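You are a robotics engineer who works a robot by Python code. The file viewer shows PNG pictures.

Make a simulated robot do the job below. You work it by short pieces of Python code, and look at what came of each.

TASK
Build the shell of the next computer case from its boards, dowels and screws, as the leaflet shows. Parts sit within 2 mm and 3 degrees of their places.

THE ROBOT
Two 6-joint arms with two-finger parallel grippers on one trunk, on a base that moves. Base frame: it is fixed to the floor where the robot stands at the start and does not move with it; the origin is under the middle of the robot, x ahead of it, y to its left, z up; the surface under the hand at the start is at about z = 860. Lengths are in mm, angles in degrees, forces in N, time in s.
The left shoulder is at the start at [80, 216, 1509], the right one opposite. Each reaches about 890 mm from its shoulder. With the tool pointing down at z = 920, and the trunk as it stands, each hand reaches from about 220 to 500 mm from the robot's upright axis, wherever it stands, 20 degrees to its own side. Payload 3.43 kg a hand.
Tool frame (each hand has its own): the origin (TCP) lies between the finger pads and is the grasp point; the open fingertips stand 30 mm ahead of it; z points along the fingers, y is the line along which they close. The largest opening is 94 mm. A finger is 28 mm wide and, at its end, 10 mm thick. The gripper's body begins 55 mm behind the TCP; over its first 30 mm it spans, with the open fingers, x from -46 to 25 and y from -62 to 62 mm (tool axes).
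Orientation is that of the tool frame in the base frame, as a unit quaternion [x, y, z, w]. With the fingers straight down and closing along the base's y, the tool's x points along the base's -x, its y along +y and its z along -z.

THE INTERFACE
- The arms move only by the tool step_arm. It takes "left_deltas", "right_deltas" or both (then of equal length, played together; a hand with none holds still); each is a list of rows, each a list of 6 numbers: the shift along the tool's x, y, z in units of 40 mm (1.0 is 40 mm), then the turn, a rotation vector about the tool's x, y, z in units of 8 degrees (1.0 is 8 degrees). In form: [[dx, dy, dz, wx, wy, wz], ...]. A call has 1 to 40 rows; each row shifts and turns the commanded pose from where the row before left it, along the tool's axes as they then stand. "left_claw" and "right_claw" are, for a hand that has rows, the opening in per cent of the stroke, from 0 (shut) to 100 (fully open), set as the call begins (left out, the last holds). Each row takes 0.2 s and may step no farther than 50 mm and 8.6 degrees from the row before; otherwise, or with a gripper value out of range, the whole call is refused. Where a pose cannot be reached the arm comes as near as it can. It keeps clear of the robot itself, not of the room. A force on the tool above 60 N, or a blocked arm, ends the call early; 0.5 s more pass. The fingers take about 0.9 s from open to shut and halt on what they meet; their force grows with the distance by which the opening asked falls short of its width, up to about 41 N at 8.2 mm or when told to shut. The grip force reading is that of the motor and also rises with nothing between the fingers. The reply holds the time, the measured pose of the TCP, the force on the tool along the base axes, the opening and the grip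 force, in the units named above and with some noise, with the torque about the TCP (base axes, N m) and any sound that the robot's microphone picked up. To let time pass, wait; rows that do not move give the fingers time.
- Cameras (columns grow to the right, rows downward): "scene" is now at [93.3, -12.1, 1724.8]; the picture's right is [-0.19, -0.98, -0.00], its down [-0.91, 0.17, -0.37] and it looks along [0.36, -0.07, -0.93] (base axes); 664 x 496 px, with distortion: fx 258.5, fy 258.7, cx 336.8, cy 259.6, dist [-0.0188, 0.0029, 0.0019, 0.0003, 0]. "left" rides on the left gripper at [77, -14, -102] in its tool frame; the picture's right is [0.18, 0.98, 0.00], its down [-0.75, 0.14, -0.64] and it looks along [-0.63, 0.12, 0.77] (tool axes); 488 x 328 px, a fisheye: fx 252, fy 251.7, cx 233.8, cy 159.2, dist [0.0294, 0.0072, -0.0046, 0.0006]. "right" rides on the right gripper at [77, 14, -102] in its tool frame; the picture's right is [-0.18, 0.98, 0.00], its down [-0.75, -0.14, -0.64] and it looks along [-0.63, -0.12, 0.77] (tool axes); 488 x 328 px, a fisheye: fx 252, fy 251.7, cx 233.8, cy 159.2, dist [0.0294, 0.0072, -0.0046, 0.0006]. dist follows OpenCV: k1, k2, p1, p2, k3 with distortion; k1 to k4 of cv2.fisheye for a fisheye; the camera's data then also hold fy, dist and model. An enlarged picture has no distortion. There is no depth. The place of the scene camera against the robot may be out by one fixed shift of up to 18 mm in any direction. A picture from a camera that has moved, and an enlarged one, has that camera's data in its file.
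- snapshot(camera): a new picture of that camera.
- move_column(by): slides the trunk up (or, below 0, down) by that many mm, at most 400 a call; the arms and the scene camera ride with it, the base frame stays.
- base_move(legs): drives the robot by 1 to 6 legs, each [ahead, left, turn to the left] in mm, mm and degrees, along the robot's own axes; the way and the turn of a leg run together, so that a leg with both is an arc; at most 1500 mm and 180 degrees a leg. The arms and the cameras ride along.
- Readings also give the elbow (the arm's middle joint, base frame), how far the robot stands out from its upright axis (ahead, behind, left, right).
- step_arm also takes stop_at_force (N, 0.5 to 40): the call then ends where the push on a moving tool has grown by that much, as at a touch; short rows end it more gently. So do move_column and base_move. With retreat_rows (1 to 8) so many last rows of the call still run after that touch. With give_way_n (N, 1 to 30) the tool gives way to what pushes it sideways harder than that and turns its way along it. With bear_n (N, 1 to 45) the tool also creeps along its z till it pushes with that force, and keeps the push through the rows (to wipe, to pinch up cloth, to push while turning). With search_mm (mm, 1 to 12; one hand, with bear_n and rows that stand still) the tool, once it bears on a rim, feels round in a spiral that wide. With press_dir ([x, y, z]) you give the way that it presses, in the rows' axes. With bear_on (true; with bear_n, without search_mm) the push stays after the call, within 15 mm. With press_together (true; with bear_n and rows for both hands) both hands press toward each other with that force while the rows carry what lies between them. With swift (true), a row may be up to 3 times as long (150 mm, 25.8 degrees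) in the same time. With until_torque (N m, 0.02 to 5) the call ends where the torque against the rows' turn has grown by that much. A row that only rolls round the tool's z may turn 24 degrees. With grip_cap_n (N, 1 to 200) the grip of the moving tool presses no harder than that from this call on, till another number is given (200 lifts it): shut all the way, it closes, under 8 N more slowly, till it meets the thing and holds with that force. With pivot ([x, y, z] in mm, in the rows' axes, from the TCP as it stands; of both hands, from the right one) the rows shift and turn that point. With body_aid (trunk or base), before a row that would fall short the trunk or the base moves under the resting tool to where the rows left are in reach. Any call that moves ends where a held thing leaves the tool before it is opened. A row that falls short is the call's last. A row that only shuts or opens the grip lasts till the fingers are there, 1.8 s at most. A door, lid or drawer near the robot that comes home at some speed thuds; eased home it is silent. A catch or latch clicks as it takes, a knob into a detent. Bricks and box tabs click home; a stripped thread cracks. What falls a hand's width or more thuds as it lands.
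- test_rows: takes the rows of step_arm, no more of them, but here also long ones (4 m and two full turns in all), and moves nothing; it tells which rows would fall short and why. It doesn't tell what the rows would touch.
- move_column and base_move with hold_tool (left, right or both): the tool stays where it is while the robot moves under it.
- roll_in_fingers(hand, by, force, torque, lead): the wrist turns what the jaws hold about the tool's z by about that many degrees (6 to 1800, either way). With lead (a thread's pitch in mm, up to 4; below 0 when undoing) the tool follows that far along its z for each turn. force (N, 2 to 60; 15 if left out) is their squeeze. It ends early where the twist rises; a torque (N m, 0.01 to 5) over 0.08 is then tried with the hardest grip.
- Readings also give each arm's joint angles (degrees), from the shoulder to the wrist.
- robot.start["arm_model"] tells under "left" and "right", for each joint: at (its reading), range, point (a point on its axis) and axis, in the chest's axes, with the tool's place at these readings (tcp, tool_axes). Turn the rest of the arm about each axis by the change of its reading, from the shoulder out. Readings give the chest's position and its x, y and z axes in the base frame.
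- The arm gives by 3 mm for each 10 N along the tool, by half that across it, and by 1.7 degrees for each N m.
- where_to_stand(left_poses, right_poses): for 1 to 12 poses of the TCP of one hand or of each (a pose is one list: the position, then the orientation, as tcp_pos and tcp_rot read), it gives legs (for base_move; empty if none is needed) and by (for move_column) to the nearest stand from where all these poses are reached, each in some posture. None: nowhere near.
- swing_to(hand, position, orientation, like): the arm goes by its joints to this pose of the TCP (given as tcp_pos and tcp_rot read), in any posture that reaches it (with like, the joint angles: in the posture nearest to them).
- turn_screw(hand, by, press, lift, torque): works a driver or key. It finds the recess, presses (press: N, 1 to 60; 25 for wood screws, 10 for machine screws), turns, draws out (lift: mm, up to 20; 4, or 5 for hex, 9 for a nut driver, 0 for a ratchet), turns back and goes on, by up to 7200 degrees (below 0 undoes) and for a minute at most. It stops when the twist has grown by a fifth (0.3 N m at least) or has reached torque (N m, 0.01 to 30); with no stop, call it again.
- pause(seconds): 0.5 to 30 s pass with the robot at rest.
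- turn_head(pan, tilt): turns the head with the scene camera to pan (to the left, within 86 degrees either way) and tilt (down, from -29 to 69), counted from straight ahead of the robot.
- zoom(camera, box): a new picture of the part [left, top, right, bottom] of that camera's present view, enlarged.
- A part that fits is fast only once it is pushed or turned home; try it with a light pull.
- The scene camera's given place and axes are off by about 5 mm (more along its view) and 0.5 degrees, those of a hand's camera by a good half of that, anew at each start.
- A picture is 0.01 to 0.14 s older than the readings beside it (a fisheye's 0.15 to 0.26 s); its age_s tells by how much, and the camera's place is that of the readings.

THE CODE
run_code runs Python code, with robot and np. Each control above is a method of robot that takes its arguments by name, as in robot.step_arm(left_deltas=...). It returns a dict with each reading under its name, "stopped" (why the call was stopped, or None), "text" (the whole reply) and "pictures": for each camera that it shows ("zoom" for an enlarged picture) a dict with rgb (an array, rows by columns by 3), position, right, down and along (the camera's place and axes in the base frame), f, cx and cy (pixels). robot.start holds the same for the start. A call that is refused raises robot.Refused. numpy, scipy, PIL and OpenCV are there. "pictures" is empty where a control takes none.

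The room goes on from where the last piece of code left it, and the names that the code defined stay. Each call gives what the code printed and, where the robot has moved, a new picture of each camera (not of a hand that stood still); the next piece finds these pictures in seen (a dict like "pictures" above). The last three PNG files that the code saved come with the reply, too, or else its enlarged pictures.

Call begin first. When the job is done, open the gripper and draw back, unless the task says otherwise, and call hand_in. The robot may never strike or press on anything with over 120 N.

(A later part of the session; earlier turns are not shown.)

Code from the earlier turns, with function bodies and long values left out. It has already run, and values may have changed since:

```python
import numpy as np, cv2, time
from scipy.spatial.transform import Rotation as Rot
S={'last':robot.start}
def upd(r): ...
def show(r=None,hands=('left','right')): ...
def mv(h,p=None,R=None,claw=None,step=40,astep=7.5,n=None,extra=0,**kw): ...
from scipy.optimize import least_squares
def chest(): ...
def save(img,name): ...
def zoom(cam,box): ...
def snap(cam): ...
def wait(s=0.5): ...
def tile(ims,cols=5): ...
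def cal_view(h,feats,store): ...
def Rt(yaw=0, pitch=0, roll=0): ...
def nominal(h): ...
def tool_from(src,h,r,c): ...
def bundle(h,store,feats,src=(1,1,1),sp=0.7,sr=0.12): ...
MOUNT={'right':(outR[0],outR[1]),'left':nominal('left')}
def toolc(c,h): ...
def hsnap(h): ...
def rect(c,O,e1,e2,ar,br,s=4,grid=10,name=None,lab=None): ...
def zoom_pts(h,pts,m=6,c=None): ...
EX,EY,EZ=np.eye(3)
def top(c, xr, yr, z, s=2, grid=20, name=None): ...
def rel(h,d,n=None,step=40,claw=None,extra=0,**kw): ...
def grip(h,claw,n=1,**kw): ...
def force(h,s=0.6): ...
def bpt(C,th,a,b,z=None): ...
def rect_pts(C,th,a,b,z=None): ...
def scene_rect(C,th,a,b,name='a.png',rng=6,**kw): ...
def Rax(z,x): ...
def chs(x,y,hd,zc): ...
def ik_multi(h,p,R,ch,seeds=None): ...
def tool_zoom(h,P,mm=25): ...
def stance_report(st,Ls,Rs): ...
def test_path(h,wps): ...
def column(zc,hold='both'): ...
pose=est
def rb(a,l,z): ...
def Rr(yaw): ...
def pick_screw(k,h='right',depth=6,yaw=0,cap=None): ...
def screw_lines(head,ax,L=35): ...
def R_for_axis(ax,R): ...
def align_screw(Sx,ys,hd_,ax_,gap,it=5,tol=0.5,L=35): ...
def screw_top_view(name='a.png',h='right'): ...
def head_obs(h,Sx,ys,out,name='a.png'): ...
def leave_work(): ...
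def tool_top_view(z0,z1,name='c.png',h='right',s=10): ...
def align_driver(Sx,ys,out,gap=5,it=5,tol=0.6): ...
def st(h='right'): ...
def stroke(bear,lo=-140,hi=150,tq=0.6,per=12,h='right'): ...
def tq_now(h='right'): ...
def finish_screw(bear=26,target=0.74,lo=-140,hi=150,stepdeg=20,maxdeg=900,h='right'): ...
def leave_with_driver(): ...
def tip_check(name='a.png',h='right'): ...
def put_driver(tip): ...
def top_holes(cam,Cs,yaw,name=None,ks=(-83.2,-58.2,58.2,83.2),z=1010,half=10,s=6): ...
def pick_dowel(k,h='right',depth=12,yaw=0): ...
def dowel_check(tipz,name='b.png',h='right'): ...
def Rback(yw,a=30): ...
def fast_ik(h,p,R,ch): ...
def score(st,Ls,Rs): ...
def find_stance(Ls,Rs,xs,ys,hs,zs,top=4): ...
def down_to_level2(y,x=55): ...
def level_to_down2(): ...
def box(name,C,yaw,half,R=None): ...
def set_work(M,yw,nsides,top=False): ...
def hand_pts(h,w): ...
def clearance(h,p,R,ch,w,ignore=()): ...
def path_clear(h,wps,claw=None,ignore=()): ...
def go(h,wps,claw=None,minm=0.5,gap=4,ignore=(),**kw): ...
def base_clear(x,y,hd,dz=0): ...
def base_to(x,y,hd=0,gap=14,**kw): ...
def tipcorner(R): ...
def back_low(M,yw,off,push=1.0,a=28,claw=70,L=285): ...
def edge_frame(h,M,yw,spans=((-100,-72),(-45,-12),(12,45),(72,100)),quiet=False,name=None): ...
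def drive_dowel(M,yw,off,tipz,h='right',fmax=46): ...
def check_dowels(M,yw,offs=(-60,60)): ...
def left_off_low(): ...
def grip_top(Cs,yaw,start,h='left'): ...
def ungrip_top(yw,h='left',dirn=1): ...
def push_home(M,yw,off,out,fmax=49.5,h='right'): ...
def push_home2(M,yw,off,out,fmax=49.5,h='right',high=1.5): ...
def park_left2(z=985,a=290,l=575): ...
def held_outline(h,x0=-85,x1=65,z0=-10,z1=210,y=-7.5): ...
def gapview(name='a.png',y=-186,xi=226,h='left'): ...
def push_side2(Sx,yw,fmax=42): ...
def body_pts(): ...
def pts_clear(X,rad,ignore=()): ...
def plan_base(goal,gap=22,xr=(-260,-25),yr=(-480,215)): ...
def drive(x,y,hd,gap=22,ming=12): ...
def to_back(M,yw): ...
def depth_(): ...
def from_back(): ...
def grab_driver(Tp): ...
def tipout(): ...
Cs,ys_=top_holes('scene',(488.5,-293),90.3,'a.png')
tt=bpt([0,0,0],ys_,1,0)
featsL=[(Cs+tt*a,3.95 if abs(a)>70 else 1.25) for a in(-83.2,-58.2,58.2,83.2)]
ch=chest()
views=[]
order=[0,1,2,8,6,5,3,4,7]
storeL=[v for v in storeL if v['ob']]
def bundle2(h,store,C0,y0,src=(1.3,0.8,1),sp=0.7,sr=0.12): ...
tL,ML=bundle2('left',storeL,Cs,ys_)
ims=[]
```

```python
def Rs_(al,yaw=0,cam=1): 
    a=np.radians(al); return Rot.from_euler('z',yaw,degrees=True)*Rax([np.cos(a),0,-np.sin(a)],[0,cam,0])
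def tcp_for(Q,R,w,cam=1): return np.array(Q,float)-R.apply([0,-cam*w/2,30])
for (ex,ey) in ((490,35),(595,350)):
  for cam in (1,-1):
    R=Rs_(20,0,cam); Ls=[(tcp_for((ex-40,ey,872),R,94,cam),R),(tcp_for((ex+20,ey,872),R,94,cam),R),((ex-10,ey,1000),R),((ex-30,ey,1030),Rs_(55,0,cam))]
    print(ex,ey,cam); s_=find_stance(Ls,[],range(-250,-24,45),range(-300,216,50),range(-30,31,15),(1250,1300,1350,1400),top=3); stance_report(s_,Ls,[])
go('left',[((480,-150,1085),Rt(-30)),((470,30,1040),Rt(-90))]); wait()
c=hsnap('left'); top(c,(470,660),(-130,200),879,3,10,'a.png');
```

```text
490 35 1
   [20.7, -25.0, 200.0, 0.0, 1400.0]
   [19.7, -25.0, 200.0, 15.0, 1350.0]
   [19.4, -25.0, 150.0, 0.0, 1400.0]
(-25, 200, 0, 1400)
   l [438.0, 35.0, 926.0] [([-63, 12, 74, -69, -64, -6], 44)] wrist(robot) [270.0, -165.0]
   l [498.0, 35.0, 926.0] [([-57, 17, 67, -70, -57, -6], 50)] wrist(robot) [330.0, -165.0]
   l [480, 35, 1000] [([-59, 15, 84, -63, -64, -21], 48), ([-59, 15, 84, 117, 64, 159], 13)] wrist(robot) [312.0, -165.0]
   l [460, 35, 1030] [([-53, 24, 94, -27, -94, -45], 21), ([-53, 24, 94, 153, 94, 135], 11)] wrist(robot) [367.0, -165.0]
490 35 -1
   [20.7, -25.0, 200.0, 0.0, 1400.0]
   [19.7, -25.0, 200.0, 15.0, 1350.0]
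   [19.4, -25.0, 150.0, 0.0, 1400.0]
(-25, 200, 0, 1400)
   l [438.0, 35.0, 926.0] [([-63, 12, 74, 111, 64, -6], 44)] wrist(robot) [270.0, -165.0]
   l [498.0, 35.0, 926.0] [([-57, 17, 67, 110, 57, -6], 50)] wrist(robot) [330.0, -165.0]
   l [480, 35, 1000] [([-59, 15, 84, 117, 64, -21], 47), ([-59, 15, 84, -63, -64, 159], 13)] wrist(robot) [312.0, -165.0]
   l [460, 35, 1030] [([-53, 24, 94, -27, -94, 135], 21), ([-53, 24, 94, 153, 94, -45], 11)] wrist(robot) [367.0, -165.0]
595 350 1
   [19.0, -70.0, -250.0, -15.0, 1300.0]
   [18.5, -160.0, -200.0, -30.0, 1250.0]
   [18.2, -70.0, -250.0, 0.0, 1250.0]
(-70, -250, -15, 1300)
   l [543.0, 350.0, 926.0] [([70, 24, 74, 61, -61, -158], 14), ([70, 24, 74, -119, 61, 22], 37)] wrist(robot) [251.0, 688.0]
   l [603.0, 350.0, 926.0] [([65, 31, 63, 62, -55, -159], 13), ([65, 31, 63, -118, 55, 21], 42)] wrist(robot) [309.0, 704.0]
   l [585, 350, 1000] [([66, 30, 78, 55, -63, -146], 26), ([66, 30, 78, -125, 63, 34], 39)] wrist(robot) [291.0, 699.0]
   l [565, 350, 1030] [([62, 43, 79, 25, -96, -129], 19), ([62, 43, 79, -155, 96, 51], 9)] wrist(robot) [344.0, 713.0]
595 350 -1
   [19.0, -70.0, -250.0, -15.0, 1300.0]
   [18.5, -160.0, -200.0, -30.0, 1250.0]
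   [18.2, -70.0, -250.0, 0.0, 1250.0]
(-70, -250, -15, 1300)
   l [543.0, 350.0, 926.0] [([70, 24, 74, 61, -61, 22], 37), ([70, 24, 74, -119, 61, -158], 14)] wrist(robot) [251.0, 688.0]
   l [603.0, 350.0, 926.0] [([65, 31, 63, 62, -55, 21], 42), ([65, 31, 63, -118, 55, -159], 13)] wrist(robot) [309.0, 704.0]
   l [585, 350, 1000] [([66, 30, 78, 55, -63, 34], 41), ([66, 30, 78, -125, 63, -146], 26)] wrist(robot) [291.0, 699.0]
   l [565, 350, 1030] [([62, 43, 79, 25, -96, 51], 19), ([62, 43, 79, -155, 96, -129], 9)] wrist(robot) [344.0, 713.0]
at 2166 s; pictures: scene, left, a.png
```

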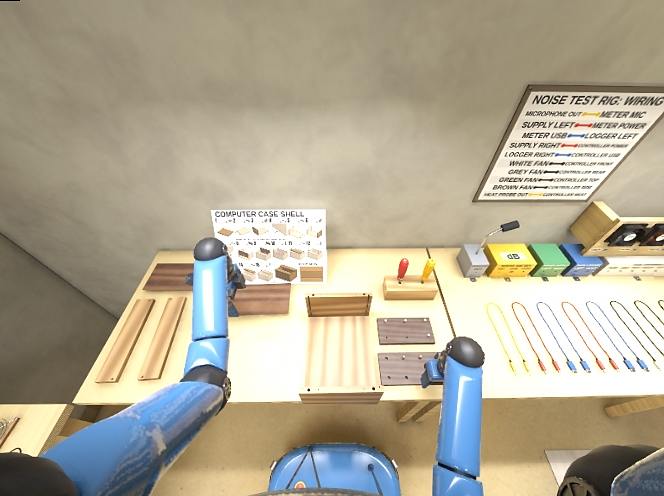

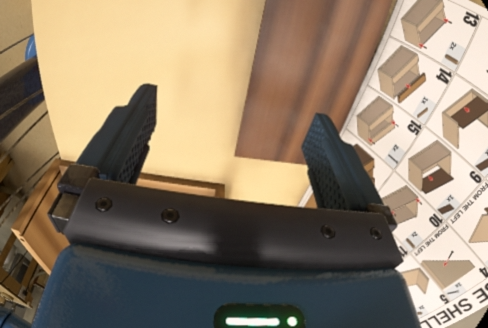

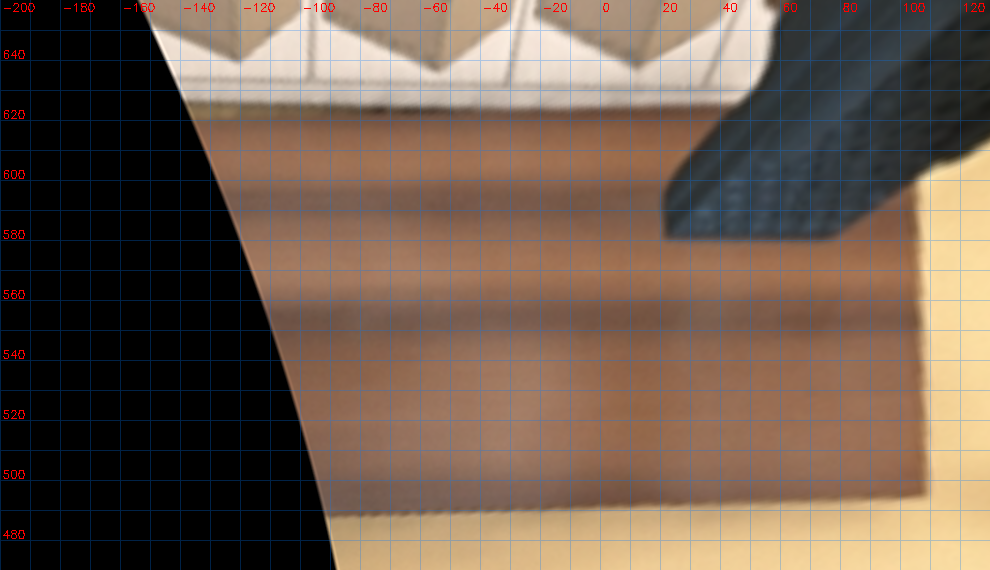

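```python
go('left',[((440,130,1030),Rt(-50)),((330,230,1000),Rt(10,10)),park_left2()])
CP1,thP1=scene_rect(np.array([558,32,879.]),2,135,282,'a.png')
ims=[]
for pan in (86,-86):
    upd(robot.turn_head(pan=pan,tilt=60)); ims.append(snap('scene')['rgb'])
upd(robot.turn_head(pan=0,tilt=50)); save(tile(ims,2),'b.png')
R=Rs_(20); Ls=[(tcp_for((450,32,872),R,94),R),(tcp_for((510,32,872),R,94),R),((480,32,1000),R),((460,32,1030),Rs_(55)),((440,32,1060),Rs_(90))]
for s_ in [(-130,50,0,1350),(-100,100,0,1400),(-150,-100,0,1300),(-130,50,15,1380),(-130,0,15,1380)]: stance_report(s_,Ls,[])
ch=chs(0,0,0,1505)
for z in (1020,1060,1100,1140,1160,1180):
    print(z,[ (r_,round(max([m for q,m in ik_multi('left',(80+r_,216,z),Rt(0),ch)]+[-99]))) for r_ in (540,560,580,600,620,640,660)])
```

```text
rect [555.97  34.62 879.  ] 2.14 n 100 med 0.44
(-130, 50, 0, 1350)
   l [438.0, 32.0, 926.0] [([-38, 3, 95, -53, -47, -33], 52), ([-38, 3, 95, 127, 47, 147], 25)] wrist(robot) [375.0, -18.0]
   l [498.0, 32.0, 926.0] [([-33, 11, 85, -51, -42, -35], 62), ([-33, 11, 85, 129, 42, 145], 27)] wrist(robot) [435.0, -18.0]
   l [480, 32, 1000] [([-35, 10, 99, -43, -52, -47], 48), ([-35, 10, 99, 137, 52, 133], 27)] wrist(robot) [417.0, -18.0]
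   l [460, 32, 1030] [([-31, 24, 103, -17, -96, -66], 19), ([-31, 24, 103, 163, 96, 114], 1)] wrist(robot) [472.0, -18.0]
   l [440, 32, 1060] [] wrist(robot) [570.0, -18.0]
(-100, 100, 0, 1400)
   l [438.0, 32.0, 926.0] [([-47, 6, 83, -65, -49, -16], 60), ([-47, 6, 83, 115, 49, 164], 8)] wrist(robot) [345.0, -68.0]
   l [498.0, 32.0, 926.0] [([-41, 13, 73, -65, -43, -16], 66), ([-41, 13, 73, 115, 43, 164], 8)] wrist(robot) [405.0, -68.0]
   l [480, 32, 1000] [([-43, 10, 90, -54, -52, -32], 57), ([-43, 10, 90, 126, 52, 148], 24)] wrist(robot) [387.0, -68.0]
   l [460, 32, 1030] [([-38, 21, 98, -21, -90, -57], 25), ([-38, 21, 98, 159, 90, 123], 5)] wrist(robot) [442.0, -68.0]
   l [440, 32, 1060] [] wrist(robot) [540.0, -68.0]
(-150, -100, 0, 1300)
   l [438.0, 32.0, 926.0] [([-15, -4, 111, -22, -40, -68], 36), ([-15, -4, 111, 158, 40, 112], 6)] wrist(robot) [395.0, 132.0]
   l [498.0, 32.0, 926.0] [([-13, 5, 101, -19, -38, -70], 46), ([-13, 5, 101, 161, 38, 110], 3)] wrist(robot) [455.0, 132.0]
   l [480, 32, 1000] [([-13, 6, 114, -16, -52, -75], 33)] wrist(robot) [437.0, 132.0]
   l [460, 32, 1030] [([-11, 24, 114, -7, -104, -82], 11)] wrist(robot) [492.0, 132.0]
   l [440, 32, 1060] [] wrist(robot) [590.0, 132.0]
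(-130, 50, 15, 1380)
   l [438.0, 32.0, 926.0] [([-50, 12, 77, -58, -40, -26], 57), ([-50, 12, 77, 122, 40, 154], 18)] wrist(robot) [358.0, -115.0]
   l [498.0, 32.0, 926.0] [([-46, 22, 64, -60, -34, -24], 61), ([-46, 22, 64, 120, 34, 156], 16)] wrist(robot) [416.0, -130.0]
   l [480, 32, 1000] [([-47, 18, 83, -46, -44, -41], 60), ([-47, 18, 83, 134, 44, 139], 30)] wrist(robot) [398.0, -125.0]
   l [460, 32, 1030] [([-44, 30, 87, -16, -86, -65], 29), ([-44, 30, 87, 164, 86, 115], 0)] wrist(robot) [452.0, -140.0]
   l [440, 32, 1060] [([-39, 49, 65, 0, -114, -66], 1)] wrist(robot) [546.0, -165.0]
(-130, 0, 15, 1380)
   l [438.0, 32.0, 926.0] [([-44, 8, 83, -52, -36, -33], 63), ([-44, 8, 83, 128, 36, 147], 25)] wrist(robot) [371.0, -66.0]
   l [498.0, 32.0, 926.0] [([-40, 17, 71, -52, -31, -33], 67), ([-40, 17, 71, 128, 31, 147], 25)] wrist(robot) [429.0, -82.0]
   l [480, 32, 1000] [([-41, 14, 88, -39, -42, -49], 59), ([-41, 14, 88, 141, 42, 131], 23)] wrist(robot) [411.0, -77.0]
   l [460, 32, 1030] [([-39, 27, 92, -13, -87, -70], 28)] wrist(robot) [465.0, -91.0]
   l [440, 32, 1060] [] wrist(robot) [559.0, -117.0]
1020 [(540, 17), (560, 20), (580, 23), (600, 28), (620, 22), (640, -99), (660, -99)]
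1060 [(540, 10), (560, 13), (580, 16), (600, 20), (620, 25), (640, -99), (660, -99)]
1100 [(540, 4), (560, 6), (580, 9), (600, 13), (620, 17), (640, 24), (660, -99)]
1140 [(540, -2), (560, 0), (580, 3), (600, 7), (620, 11), (640, 16), (660, 24)]
1160 [(540, -5), (560, -2), (580, 1), (600, 4), (620, 8), (640, 13), (660, 20)]
1180 [(540, -8), (560, -5), (580, -2), (600, 1), (620, 5), (640, 10), (660, 17)]
at 2179 s; pictures: scene, left, a.png, b.png
```

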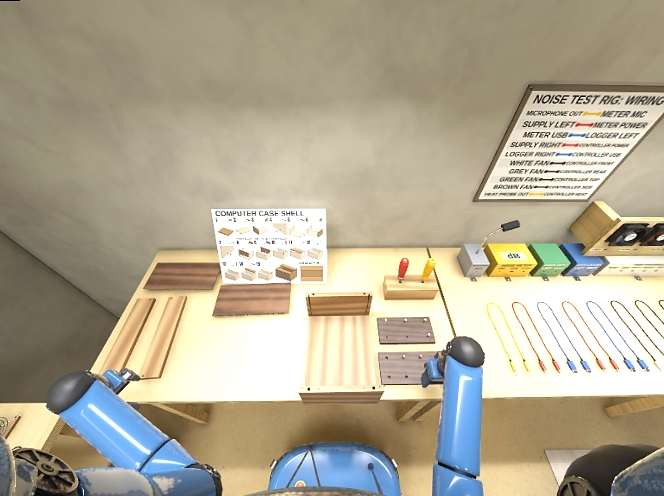

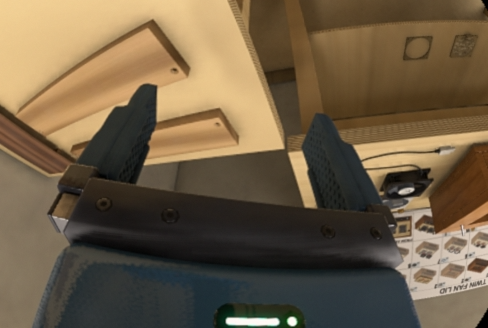

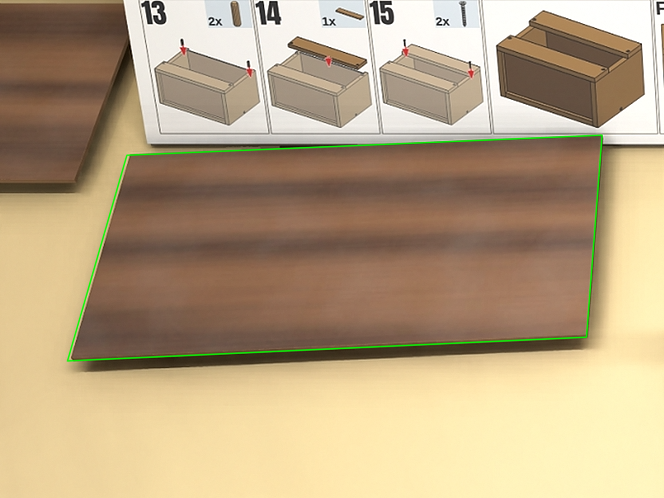

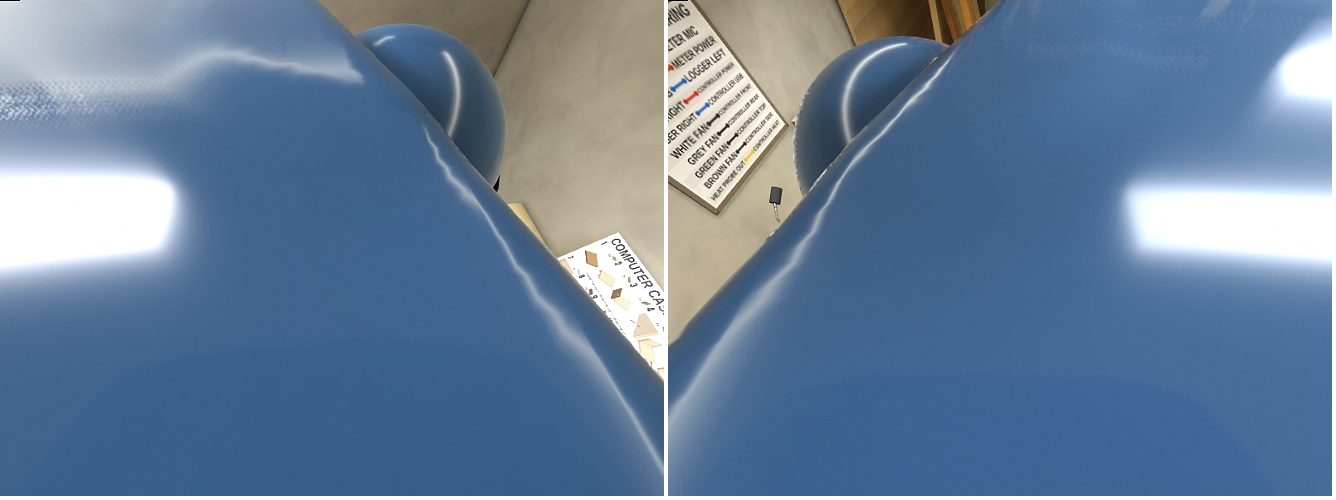

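```python
box('P1',[556,34.6,869.5],2.1,[68,141,9.5])
go('left',[((330,230,1000),Rt(10,10)),((440,100,1050),Rt(-50,10)),((470,-120,1065),Rs_(70))])
go('right',(rb(235,-330,930),Rr(-60)))
drive(-130,50,0)
go('left',((450,32,1030),Rs_(55)))
column(1355,'left'); 
R=Rs_(20,2.1); go('left',(tcp_for((445,30.5,900),R,94),R),claw=100); wait(); show(); print(S['last']['left_joint angles'],S['last']['left_elbow'])
```

```text
wp [ 144.3  -600.07  930.  ] q [ 36.44 -25.99   0.   117.95  -0.01 -91.95  23.56] worst 17.0
Traceback (most recent call last):
  File "code192", line 3, in <module>
    go('right',(rb(235,-330,930),Rr(-60)))
    ~~^^^^^^^^^^^^^^^^^^^^^^^^^^^^^^^^^^^^
  File "code116", line 57, in go
    return _go(h,wps,claw,minm,**kw)
  File "code43", line 11, in go
    path_ok(h,wps,True); raise RuntimeError('path not in reach %.1f %s'%(w,t))
                         ^^^^^^^^^^^^^^^^^^^^^^^^^^^^^^^^^^^^^^^^^^^^^^^^^^^^^
RuntimeError: path not in reach 17.0 right hand would fall short: row 2 (row 2: the arm would meet the robot's body; short by 51.0 mm and 30.0 degrees; no clear posture reaches the last pose from here; it does with the base -71.0 mm ahead and 71.0 to the left; it does with the tool turned by [-8.0, 13.0, 0.0] degrees about the base axes; with body_aid the robot looks for a place from which the rows are in reach)
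at 2186 s; pictures: scene, left
```

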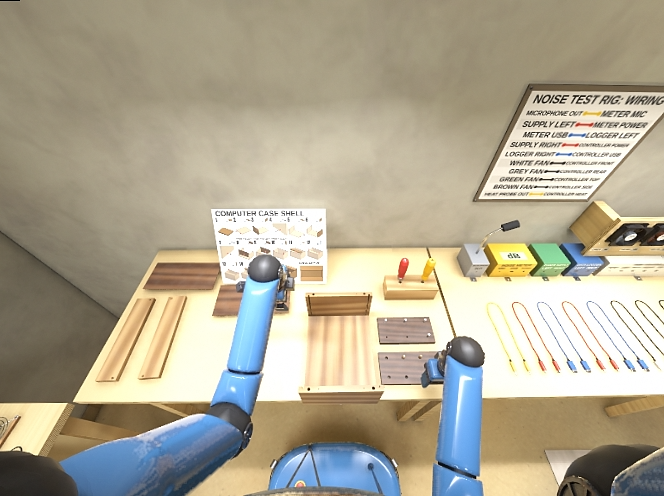

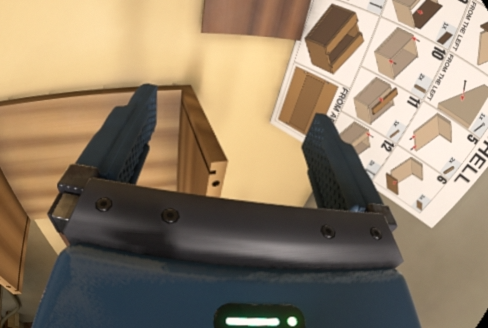

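```python
for p_ in [rb(240,-570,930),rb(220,-600,930),rb(230,-220,900)]:
    print(test_path('right',[(rb(330,-450,940),Rr(-40)),(p_,Rr(-90))])[:150])
go('right',[(rb(330,-450,940),Rr(-40)),(rb(230,-590,930),Rr(-110)),(rb(230,-590,930),Rr(-180))]); wait()
c=hsnap('right'); save(c['rgb'],'b.png'); top(c,(-1400,200),(-1400,600),0,0.45,200,'a.png');
```

```text
every row is in reach
every row is in reach
right hand would fall short: row 3, 4 (row 3: the arm would meet the robot's body; short by 24.0 mm and 5.0 degrees; another posture of the arm reache
at 2193 s; pictures: scene, right, b.png, a.png
```

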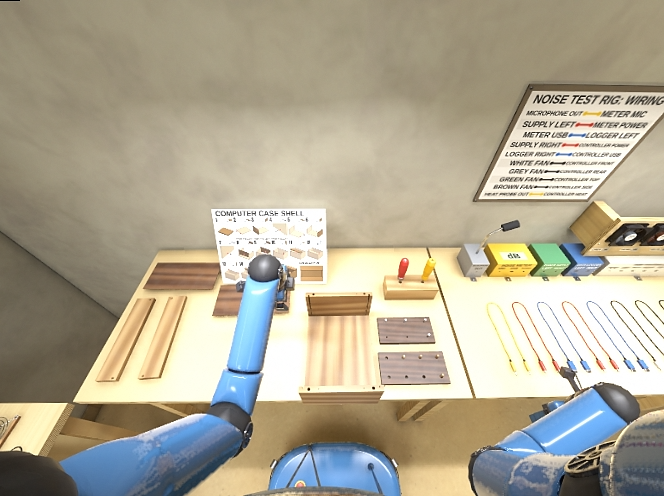

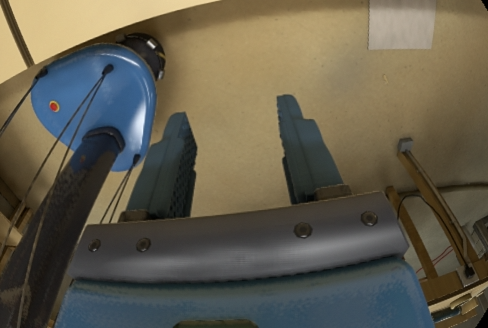

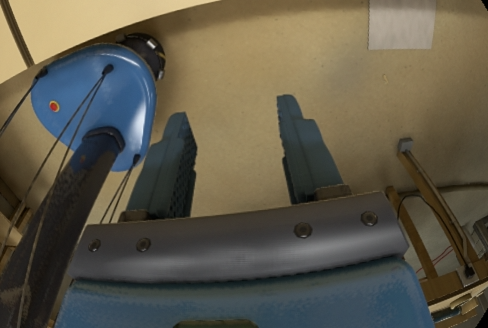

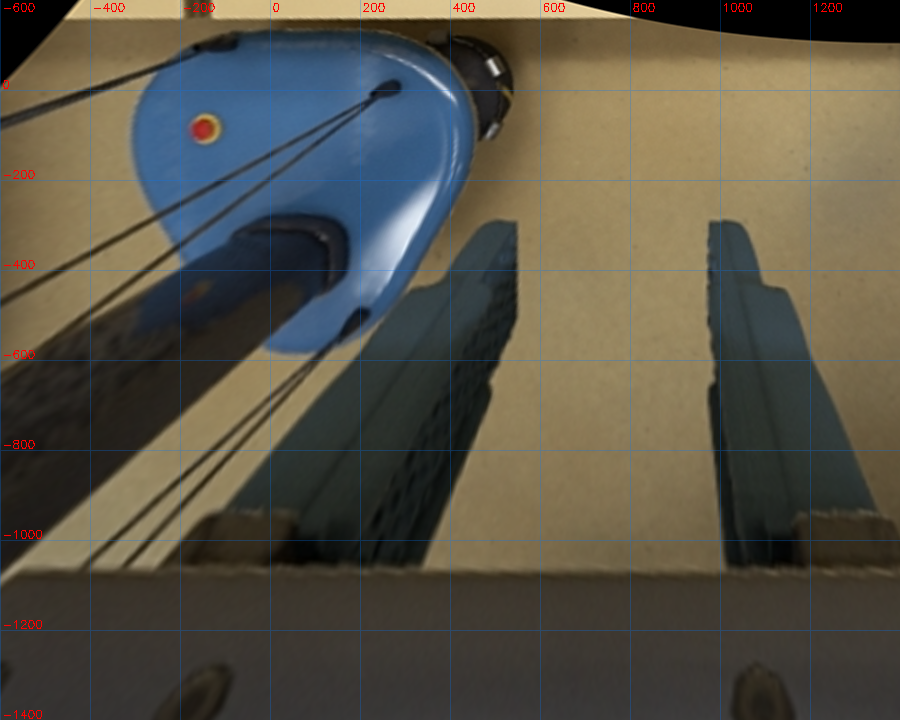

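```python
def park_right2(z=930): return (rb(225,-590,z),Rr(-70))
go('right',park_right2())
drive(-130,50,0)
go('left',((450,32,1030),Rs_(55)))
column(1355,'left'); 
R=Rs_(20,2.1); go('left',(tcp_for((445,30.5,900),R,94),R),claw=100); wait(); show(); print(S['last']['left_joint angles'],S['last']['left_elbow'])
```

```text
path [(-91.0, -270.0, -0.0), (-91.0, -270.0, 0.0), (-130, 50, 0)] 22
base [-130.3   50.     0.1] [-133.0, 52.5, 0.2]
column [-131.2, 51.2, 1356.8] None 
t 2205.9 stopped: None
  left [433.1, 28.3, 953.9] x [-0.04, 0.999, -0.0] z [0.938, 0.037, -0.344] F [-0.5, 0.4, -0.5] T [-0.01, 0.0, 0.01] w 93.9 g 0.0
  right [93.0, -539.5, 781.9] x [-0.344, 0.939, 0.002] z [-0.004, 0.001, -1.0] F [0.1, -0.3, -0.6] T [-0.01, -0.04, 0.0] w 51.8 g 0.1
[-40.1, 3.9, 0.0, 97.4, -53.1, -52.0, -33.3] [-4.5, 228.8, 1000.2]
at 2206 s; pictures: scene, right, left
```

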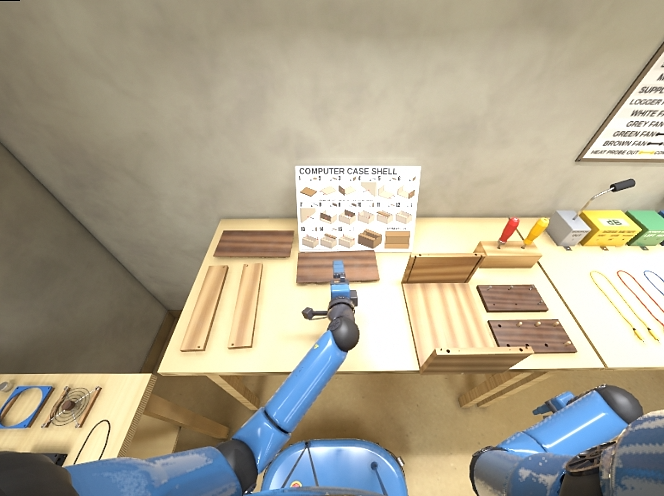

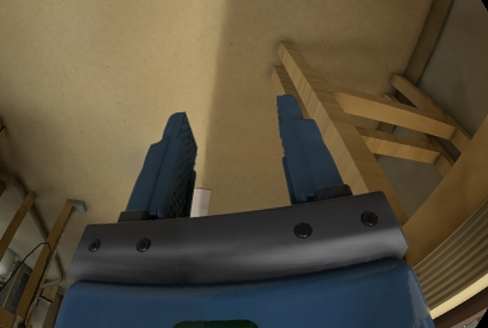

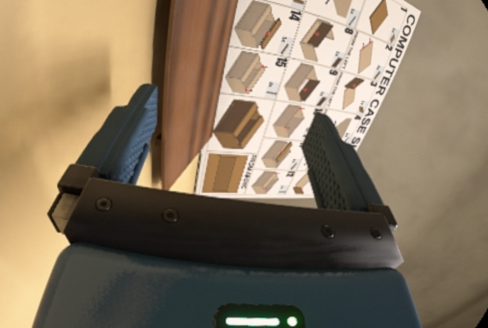

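```python
mv('left',tcp_for((455,30.9,878),R,94),R,n=5,stop_at_force=4); wait()
r=rel('left',[0,0,-14],n=14,stop_at_force=2); wait(); p,Rl=pose('left'); Q=p+Rl.apply([0,-47,30]); print('Q at touch',Q,S['last']['left_mean force'],S['last']['left_wrist_torque'])
rel('left',[0,0,2.5],n=1); wait(); p,Rl=pose('left'); Q=p+Rl.apply([0,-47,30]); print('Q',Q,S['last']['left_mean force'])
n1=bpt([0,0,0],2.1,1,0); t1=np.cross(EZ,n1); E=CP1-n1*67.5; E[2]=0
c=hsnap('left'); z=zoom_pts('left',[E+t1*100+[0,0,855],E-t1*20+[0,0,890],E+t1*100+[0,0,890],E-t1*20+[0,0,855]],6,c)
rect(z,E,-t1,EZ,(-100,20),(855,890),8,5,'a.png'); save(z['rgb'],'b.png')
```

```text
> stopped in row 9 (left hand): the force on the tool changed by as much as was asked; the commanded pose now lies on the row's line, as far along as the tool got 
Q at touch [454.06  30.93 869.78] [-0.42, 0.11, 1.09] [0.04, -0.03, -0.02]
Q [454.79  30.72 872.38] [0.1, -0.11, 0.05]
at 2212 s; pictures: scene, left, a.png, b.png
```

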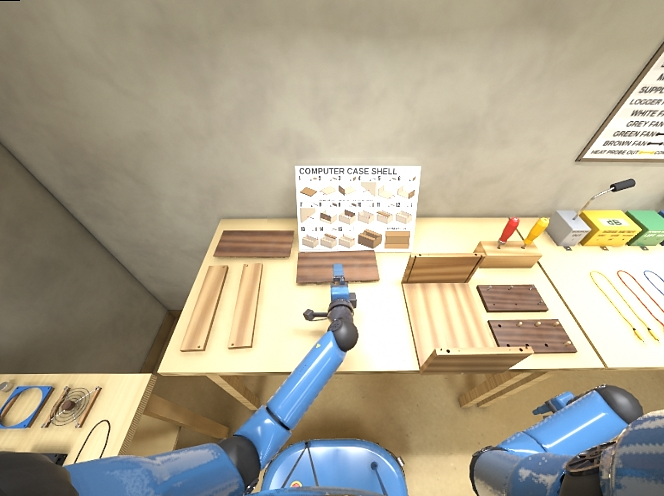

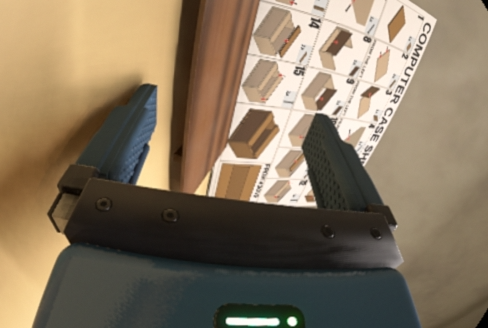

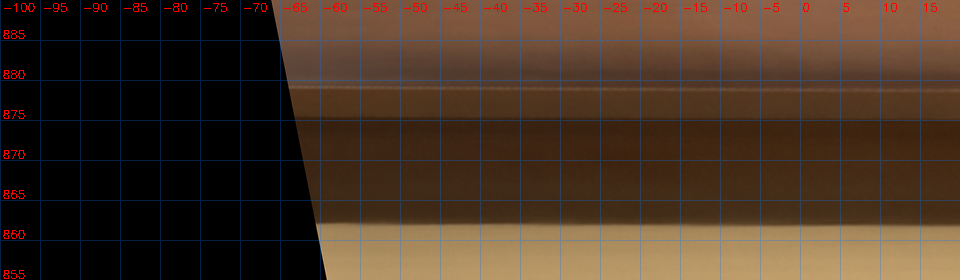

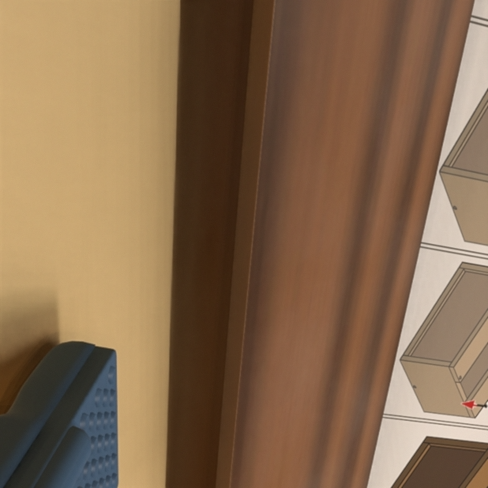

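```python
def Qof(h='left',w=None):
    p,Rl=pose(h); w=S['last'][h+'_width'] if w is None else w; return p+Rl.apply([0,-w/2,30])
R25=Rs_(25,2.1); mv('left',tcp_for((457,31,875),R25,94),R25,n=3,stop_at_force=4); wait()
r=rel('left',[0,0,-12],n=16,stop_at_force=1.5); wait(); print('Q at touch',Qof(),S['last']['left_mean force'])
rel('left',[0,0,2],n=1); wait(); print(Qof())
zz=tool_zoom('left',[0,-52,15],28); rect(zz,[14,0,0],EZ,EY,(-15,35),(-70,-40),16,5,'a.png');
```

```text
> stopped in row 10 (left hand): the force on the tool changed by as much as was asked; the commanded pose now lies on the row's line, as far along as the tool got 
Q at touch [458.27  30.98 869.23] [-0.07, 0.24, 1.24]
[457.58  30.78 871.41]
at 2218 s; pictures: scene, left, a.png
```

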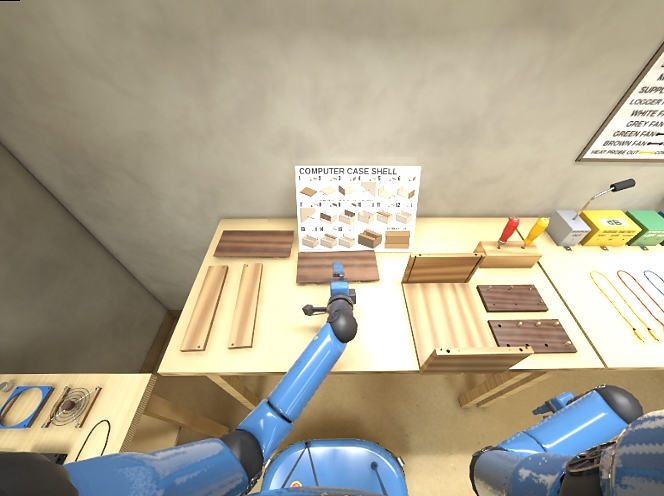

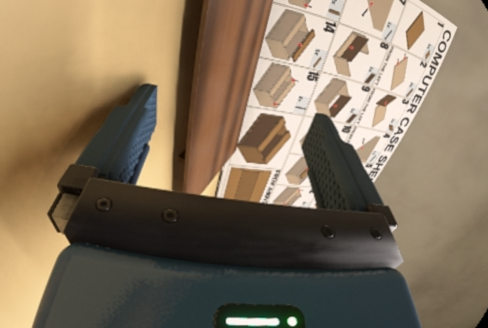

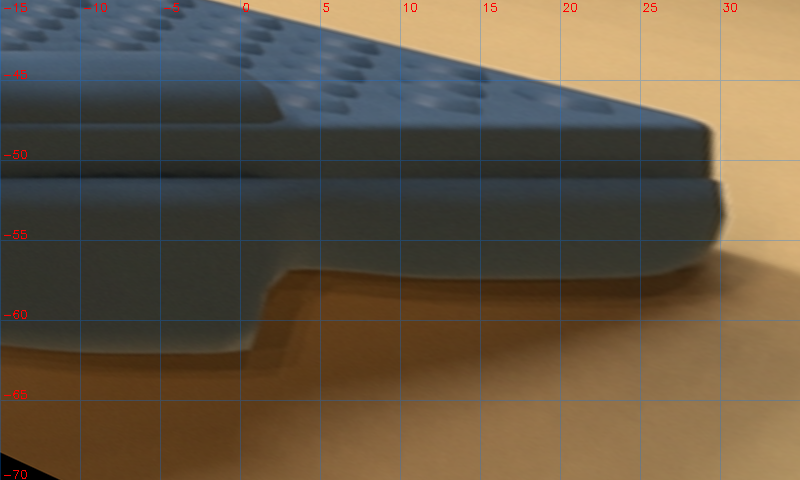

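```python
R12=Rs_(12,2.1); E1c=CP1-n1*67.5; E1c[2]=875.2
def Qat(s,z): q=E1c+n1*s; q[2]=z; return q
go('left',(tcp_for(Qat(-18,876),R12,94),R12),gap=1,n=5); wait()
r=rel('left',[0,0,-9],n=12,stop_at_force=1.5); wait(); zt=Qof()[2]; print('Q at touch',Qof(),S['last']['left_mean force'],S['last']['left_wrist_torque'])
rel('left',[0,0,1.3],n=1); wait(); q=Qof(); print(q,S['last']['left_mean force'])
d=Qat(8,q[2])-q; d[2]=0; r=rel('left',d,n=8,stop_at_force=3); wait(); print(Qof(),S['last']['left_mean force'])
def scoop_view(name='a.png'):
    zz=tool_zoom('left',[0,-46,25],35); return rect(zz,[14,0,0],EZ,EY,(-10,50),(-62,-25),14,5,name)
scoop_view();
```

```text
> stopped in row 10 (left hand): the force on the tool changed by as much as was asked; the commanded pose now lies on the row's line, as far along as the tool got 
Q at touch [469.88  32.17 870.23] [0.23, 0.57, 1.37] [0.02, -0.05, -0.01]
[470.59  31.46 872.02] [0.04, 0.05, 0.21]
[495.65  33.26 872.25] [-0.24, 0.14, 0.37]
at 2226 s; pictures: scene, left, a.png
```

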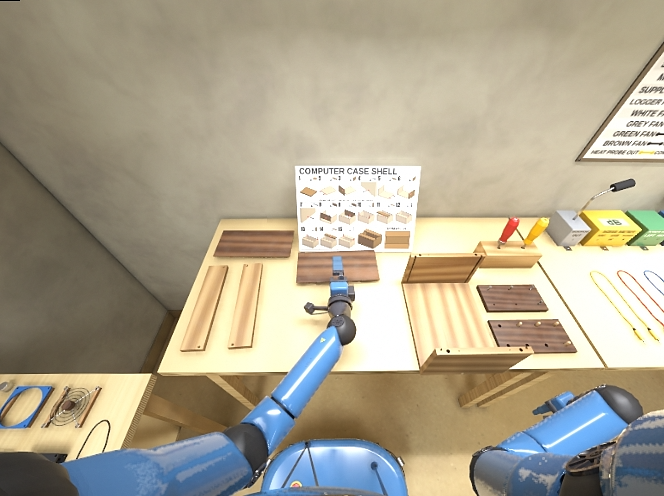

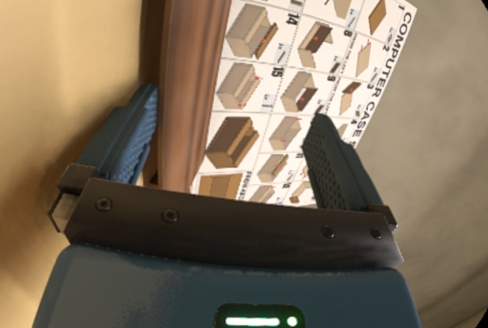

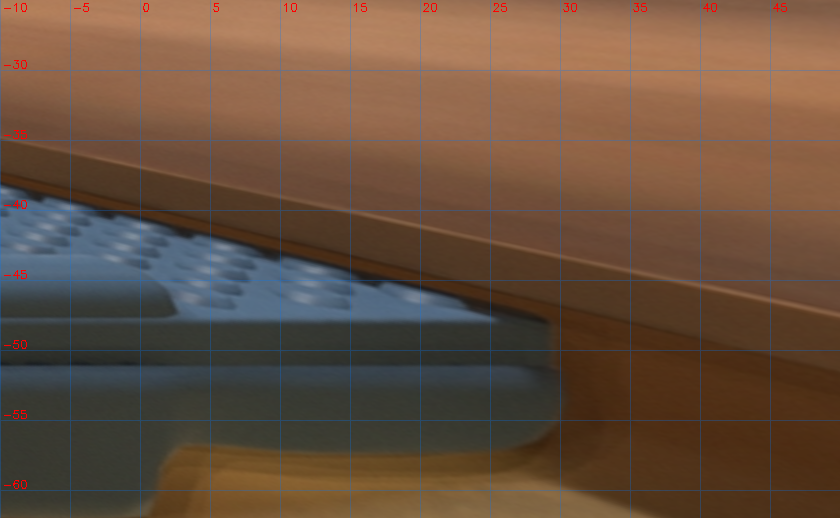

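```python
rel('left',[0,0,-1.6],n=1); wait(); q=Qof(); print(q,S['last']['left_mean force'])
d=Qat(21.5,q[2])-q; d[2]=0; r=rel('left',d,n=7,stop_at_force=3); wait(); print(Qof(),S['last']['left_mean force'])
scoop_view('b.png'); C_,th_=scene_rect(CP1,thP1,135,282,'a.png',edges=(0,1,2,3))
```

```text
[495.77  33.01 869.75] [0.07, 0.25, 0.87]
  > stopped in row 6 (left hand): the force on the tool changed by as much as was asked; the commanded pose now lies on the row's line, as far along as the tool got 
[504.53  32.73 870.64] [0.46, 0.6, 1.31]
rect [556.82  33.48 879.  ] 2.26 n 95 med 0.56
at 2229 s; pictures: scene, left, b.png, a.png
```

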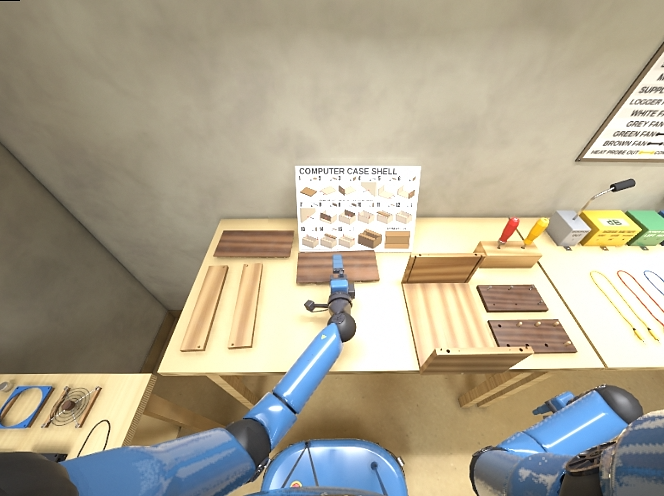

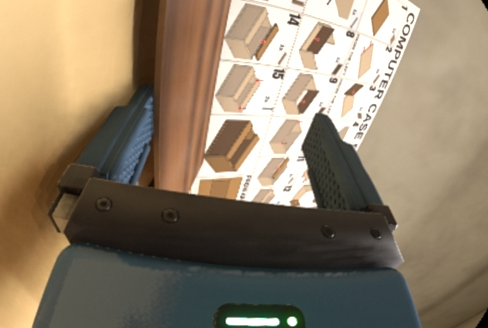

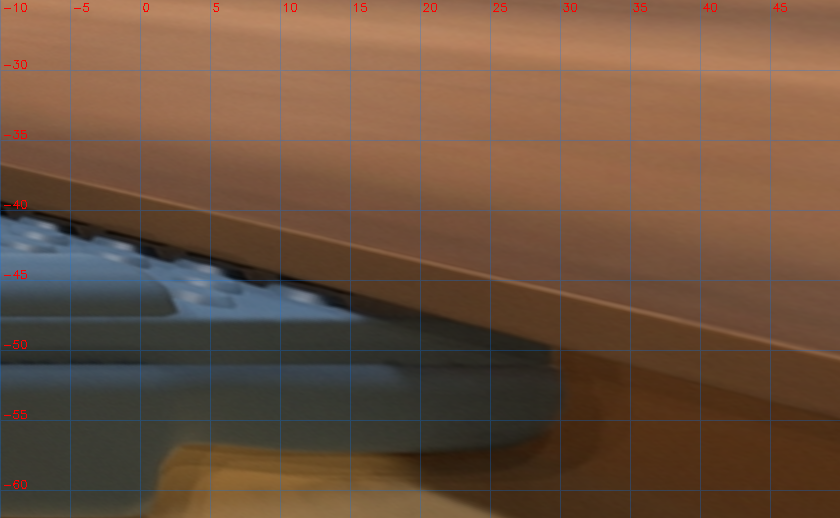

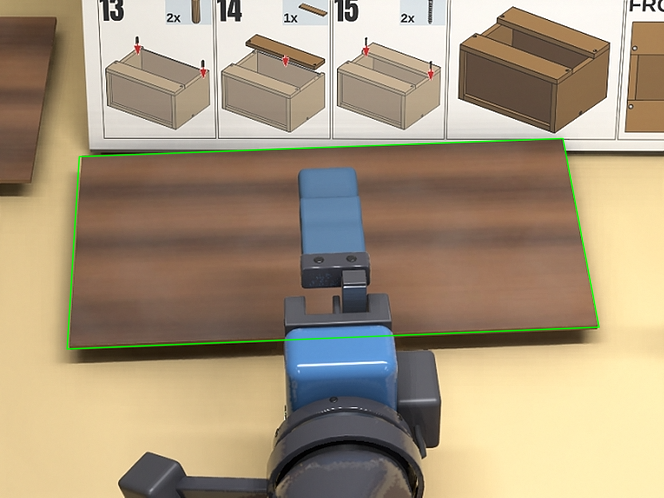

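```python
r=rel('left',n1*6.5+[0,0,0.4],n=4,extra=2); print(Qof(),r['left_wrist_force'])
scoop_view('b.png')
# lift the near edge along its arc
q0=Qof(); 
def arc(b): return q0+n1*(120*(1-np.cos(np.radians(b))))+EZ*(120*np.sin(np.radians(b)))
mv('left',tcp_for(arc(6),R12,94),R12,n=5); mv('left',tcp_for(arc(12)+[0,0,1],R12,94),R12,n=5); wait(); print(Qof(),S['last']['left_mean force'])
scoop_view('a.png'); z=zoom_pts('scene',rect_pts(CP1,thP1,185,330),2); save(z['rgb'],'c.png')
```

```text
[509.96  33.09 870.8 ] [-0.4, 0.1, 0.3]
[511.32  33.4  897.47] [0.22, 0.36, -0.51]
at 2234 s; pictures: scene, left, b.png, a.png, c.png
```

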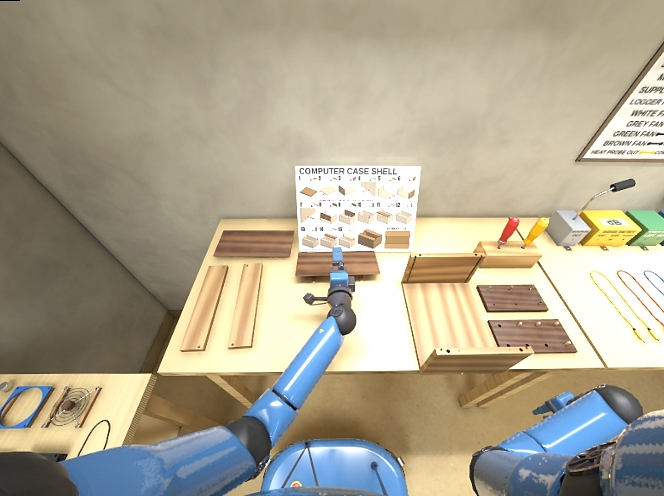

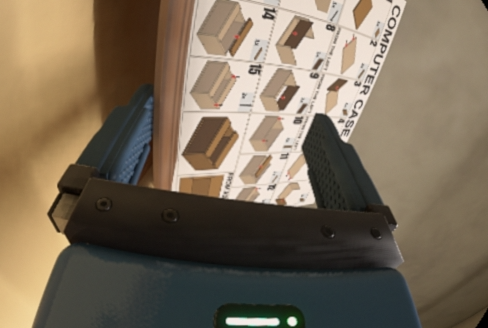

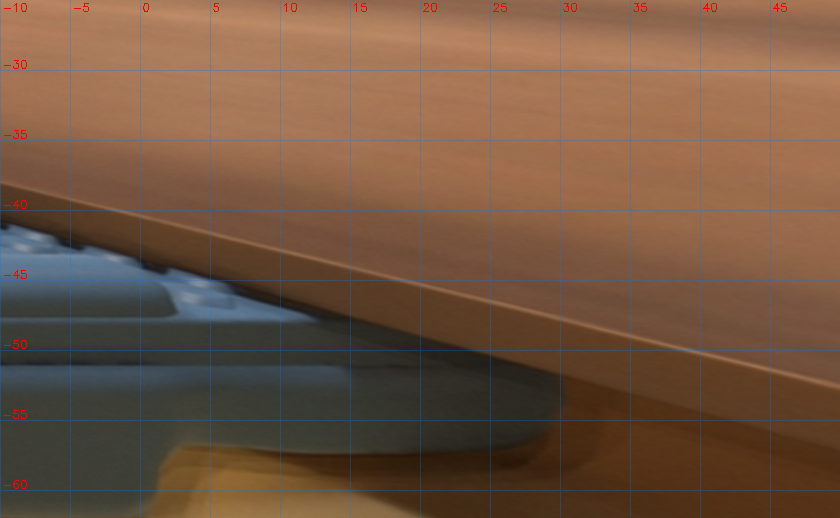

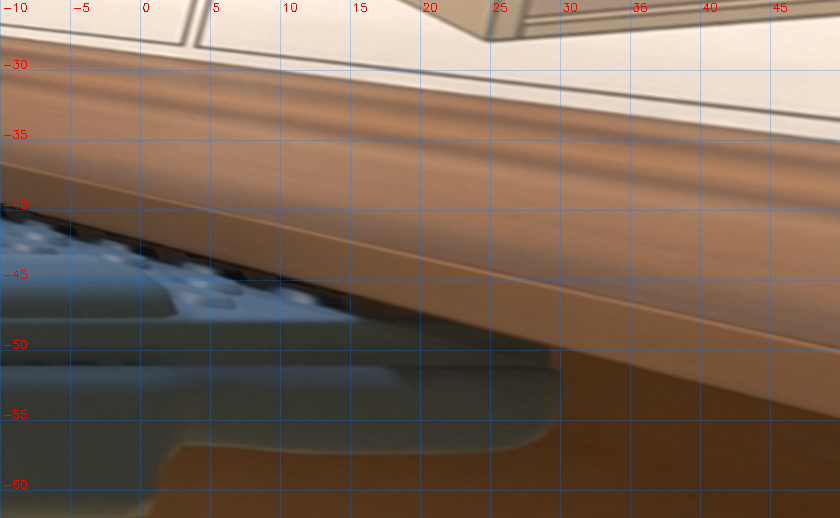

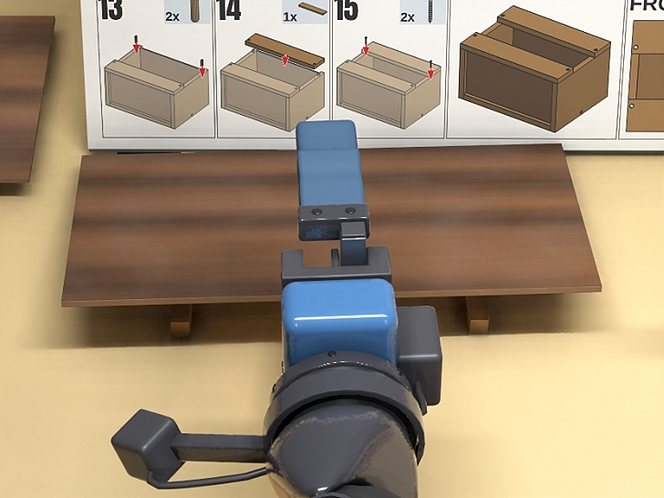

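```python
def close_on_panel(Rr_,q):
    w=94
    for w2 in (76,58,40,22,8):
        mv('left',tcp_for(q,Rr_,w2),Rr_,n=3,extra=1,stop_at_force=6)
        assert not S['last']['stopped']
        grip('left',w2/0.94,1); w=w2; print(Qof())
    mv('left',tcp_for(q,Rr_,3),Rr_,n=1,extra=1); grip('left',0,2)
q=Qof()-[0,0,1.5]; close_on_panel(Rs_(13,2.1),q); print(force('left'),S['last']['left_wrist_torque'])
z=zoom_pts('scene',rect_pts(CP1,thP1,185,330),2); save(z['rgb'],'c.png')
zz=tool_zoom('left',[0,0,25],35); rect(zz,[14,0,0],EZ,EY,(-10,50),(-18,18),14,5,'a.png');
```

```text
grip left 76.0 0.2  
[511.86  32.66 896.36]
  grip left 58.4 0.1  
[510.8   32.39 895.37]
  grip left 40.2 0.2  
[511.96  33.89 895.43]
  grip left 21.9 0.4  
[511.03  33.54 896.1 ]
  grip left 8.2 0.4  
[511.28  33.99 895.82]
  grip left 3.5 41.2  
[-0.24  0.34  0.21] [0.07, 0.03, 0.04]
at 2245 s; pictures: scene, left, c.png, a.png
```

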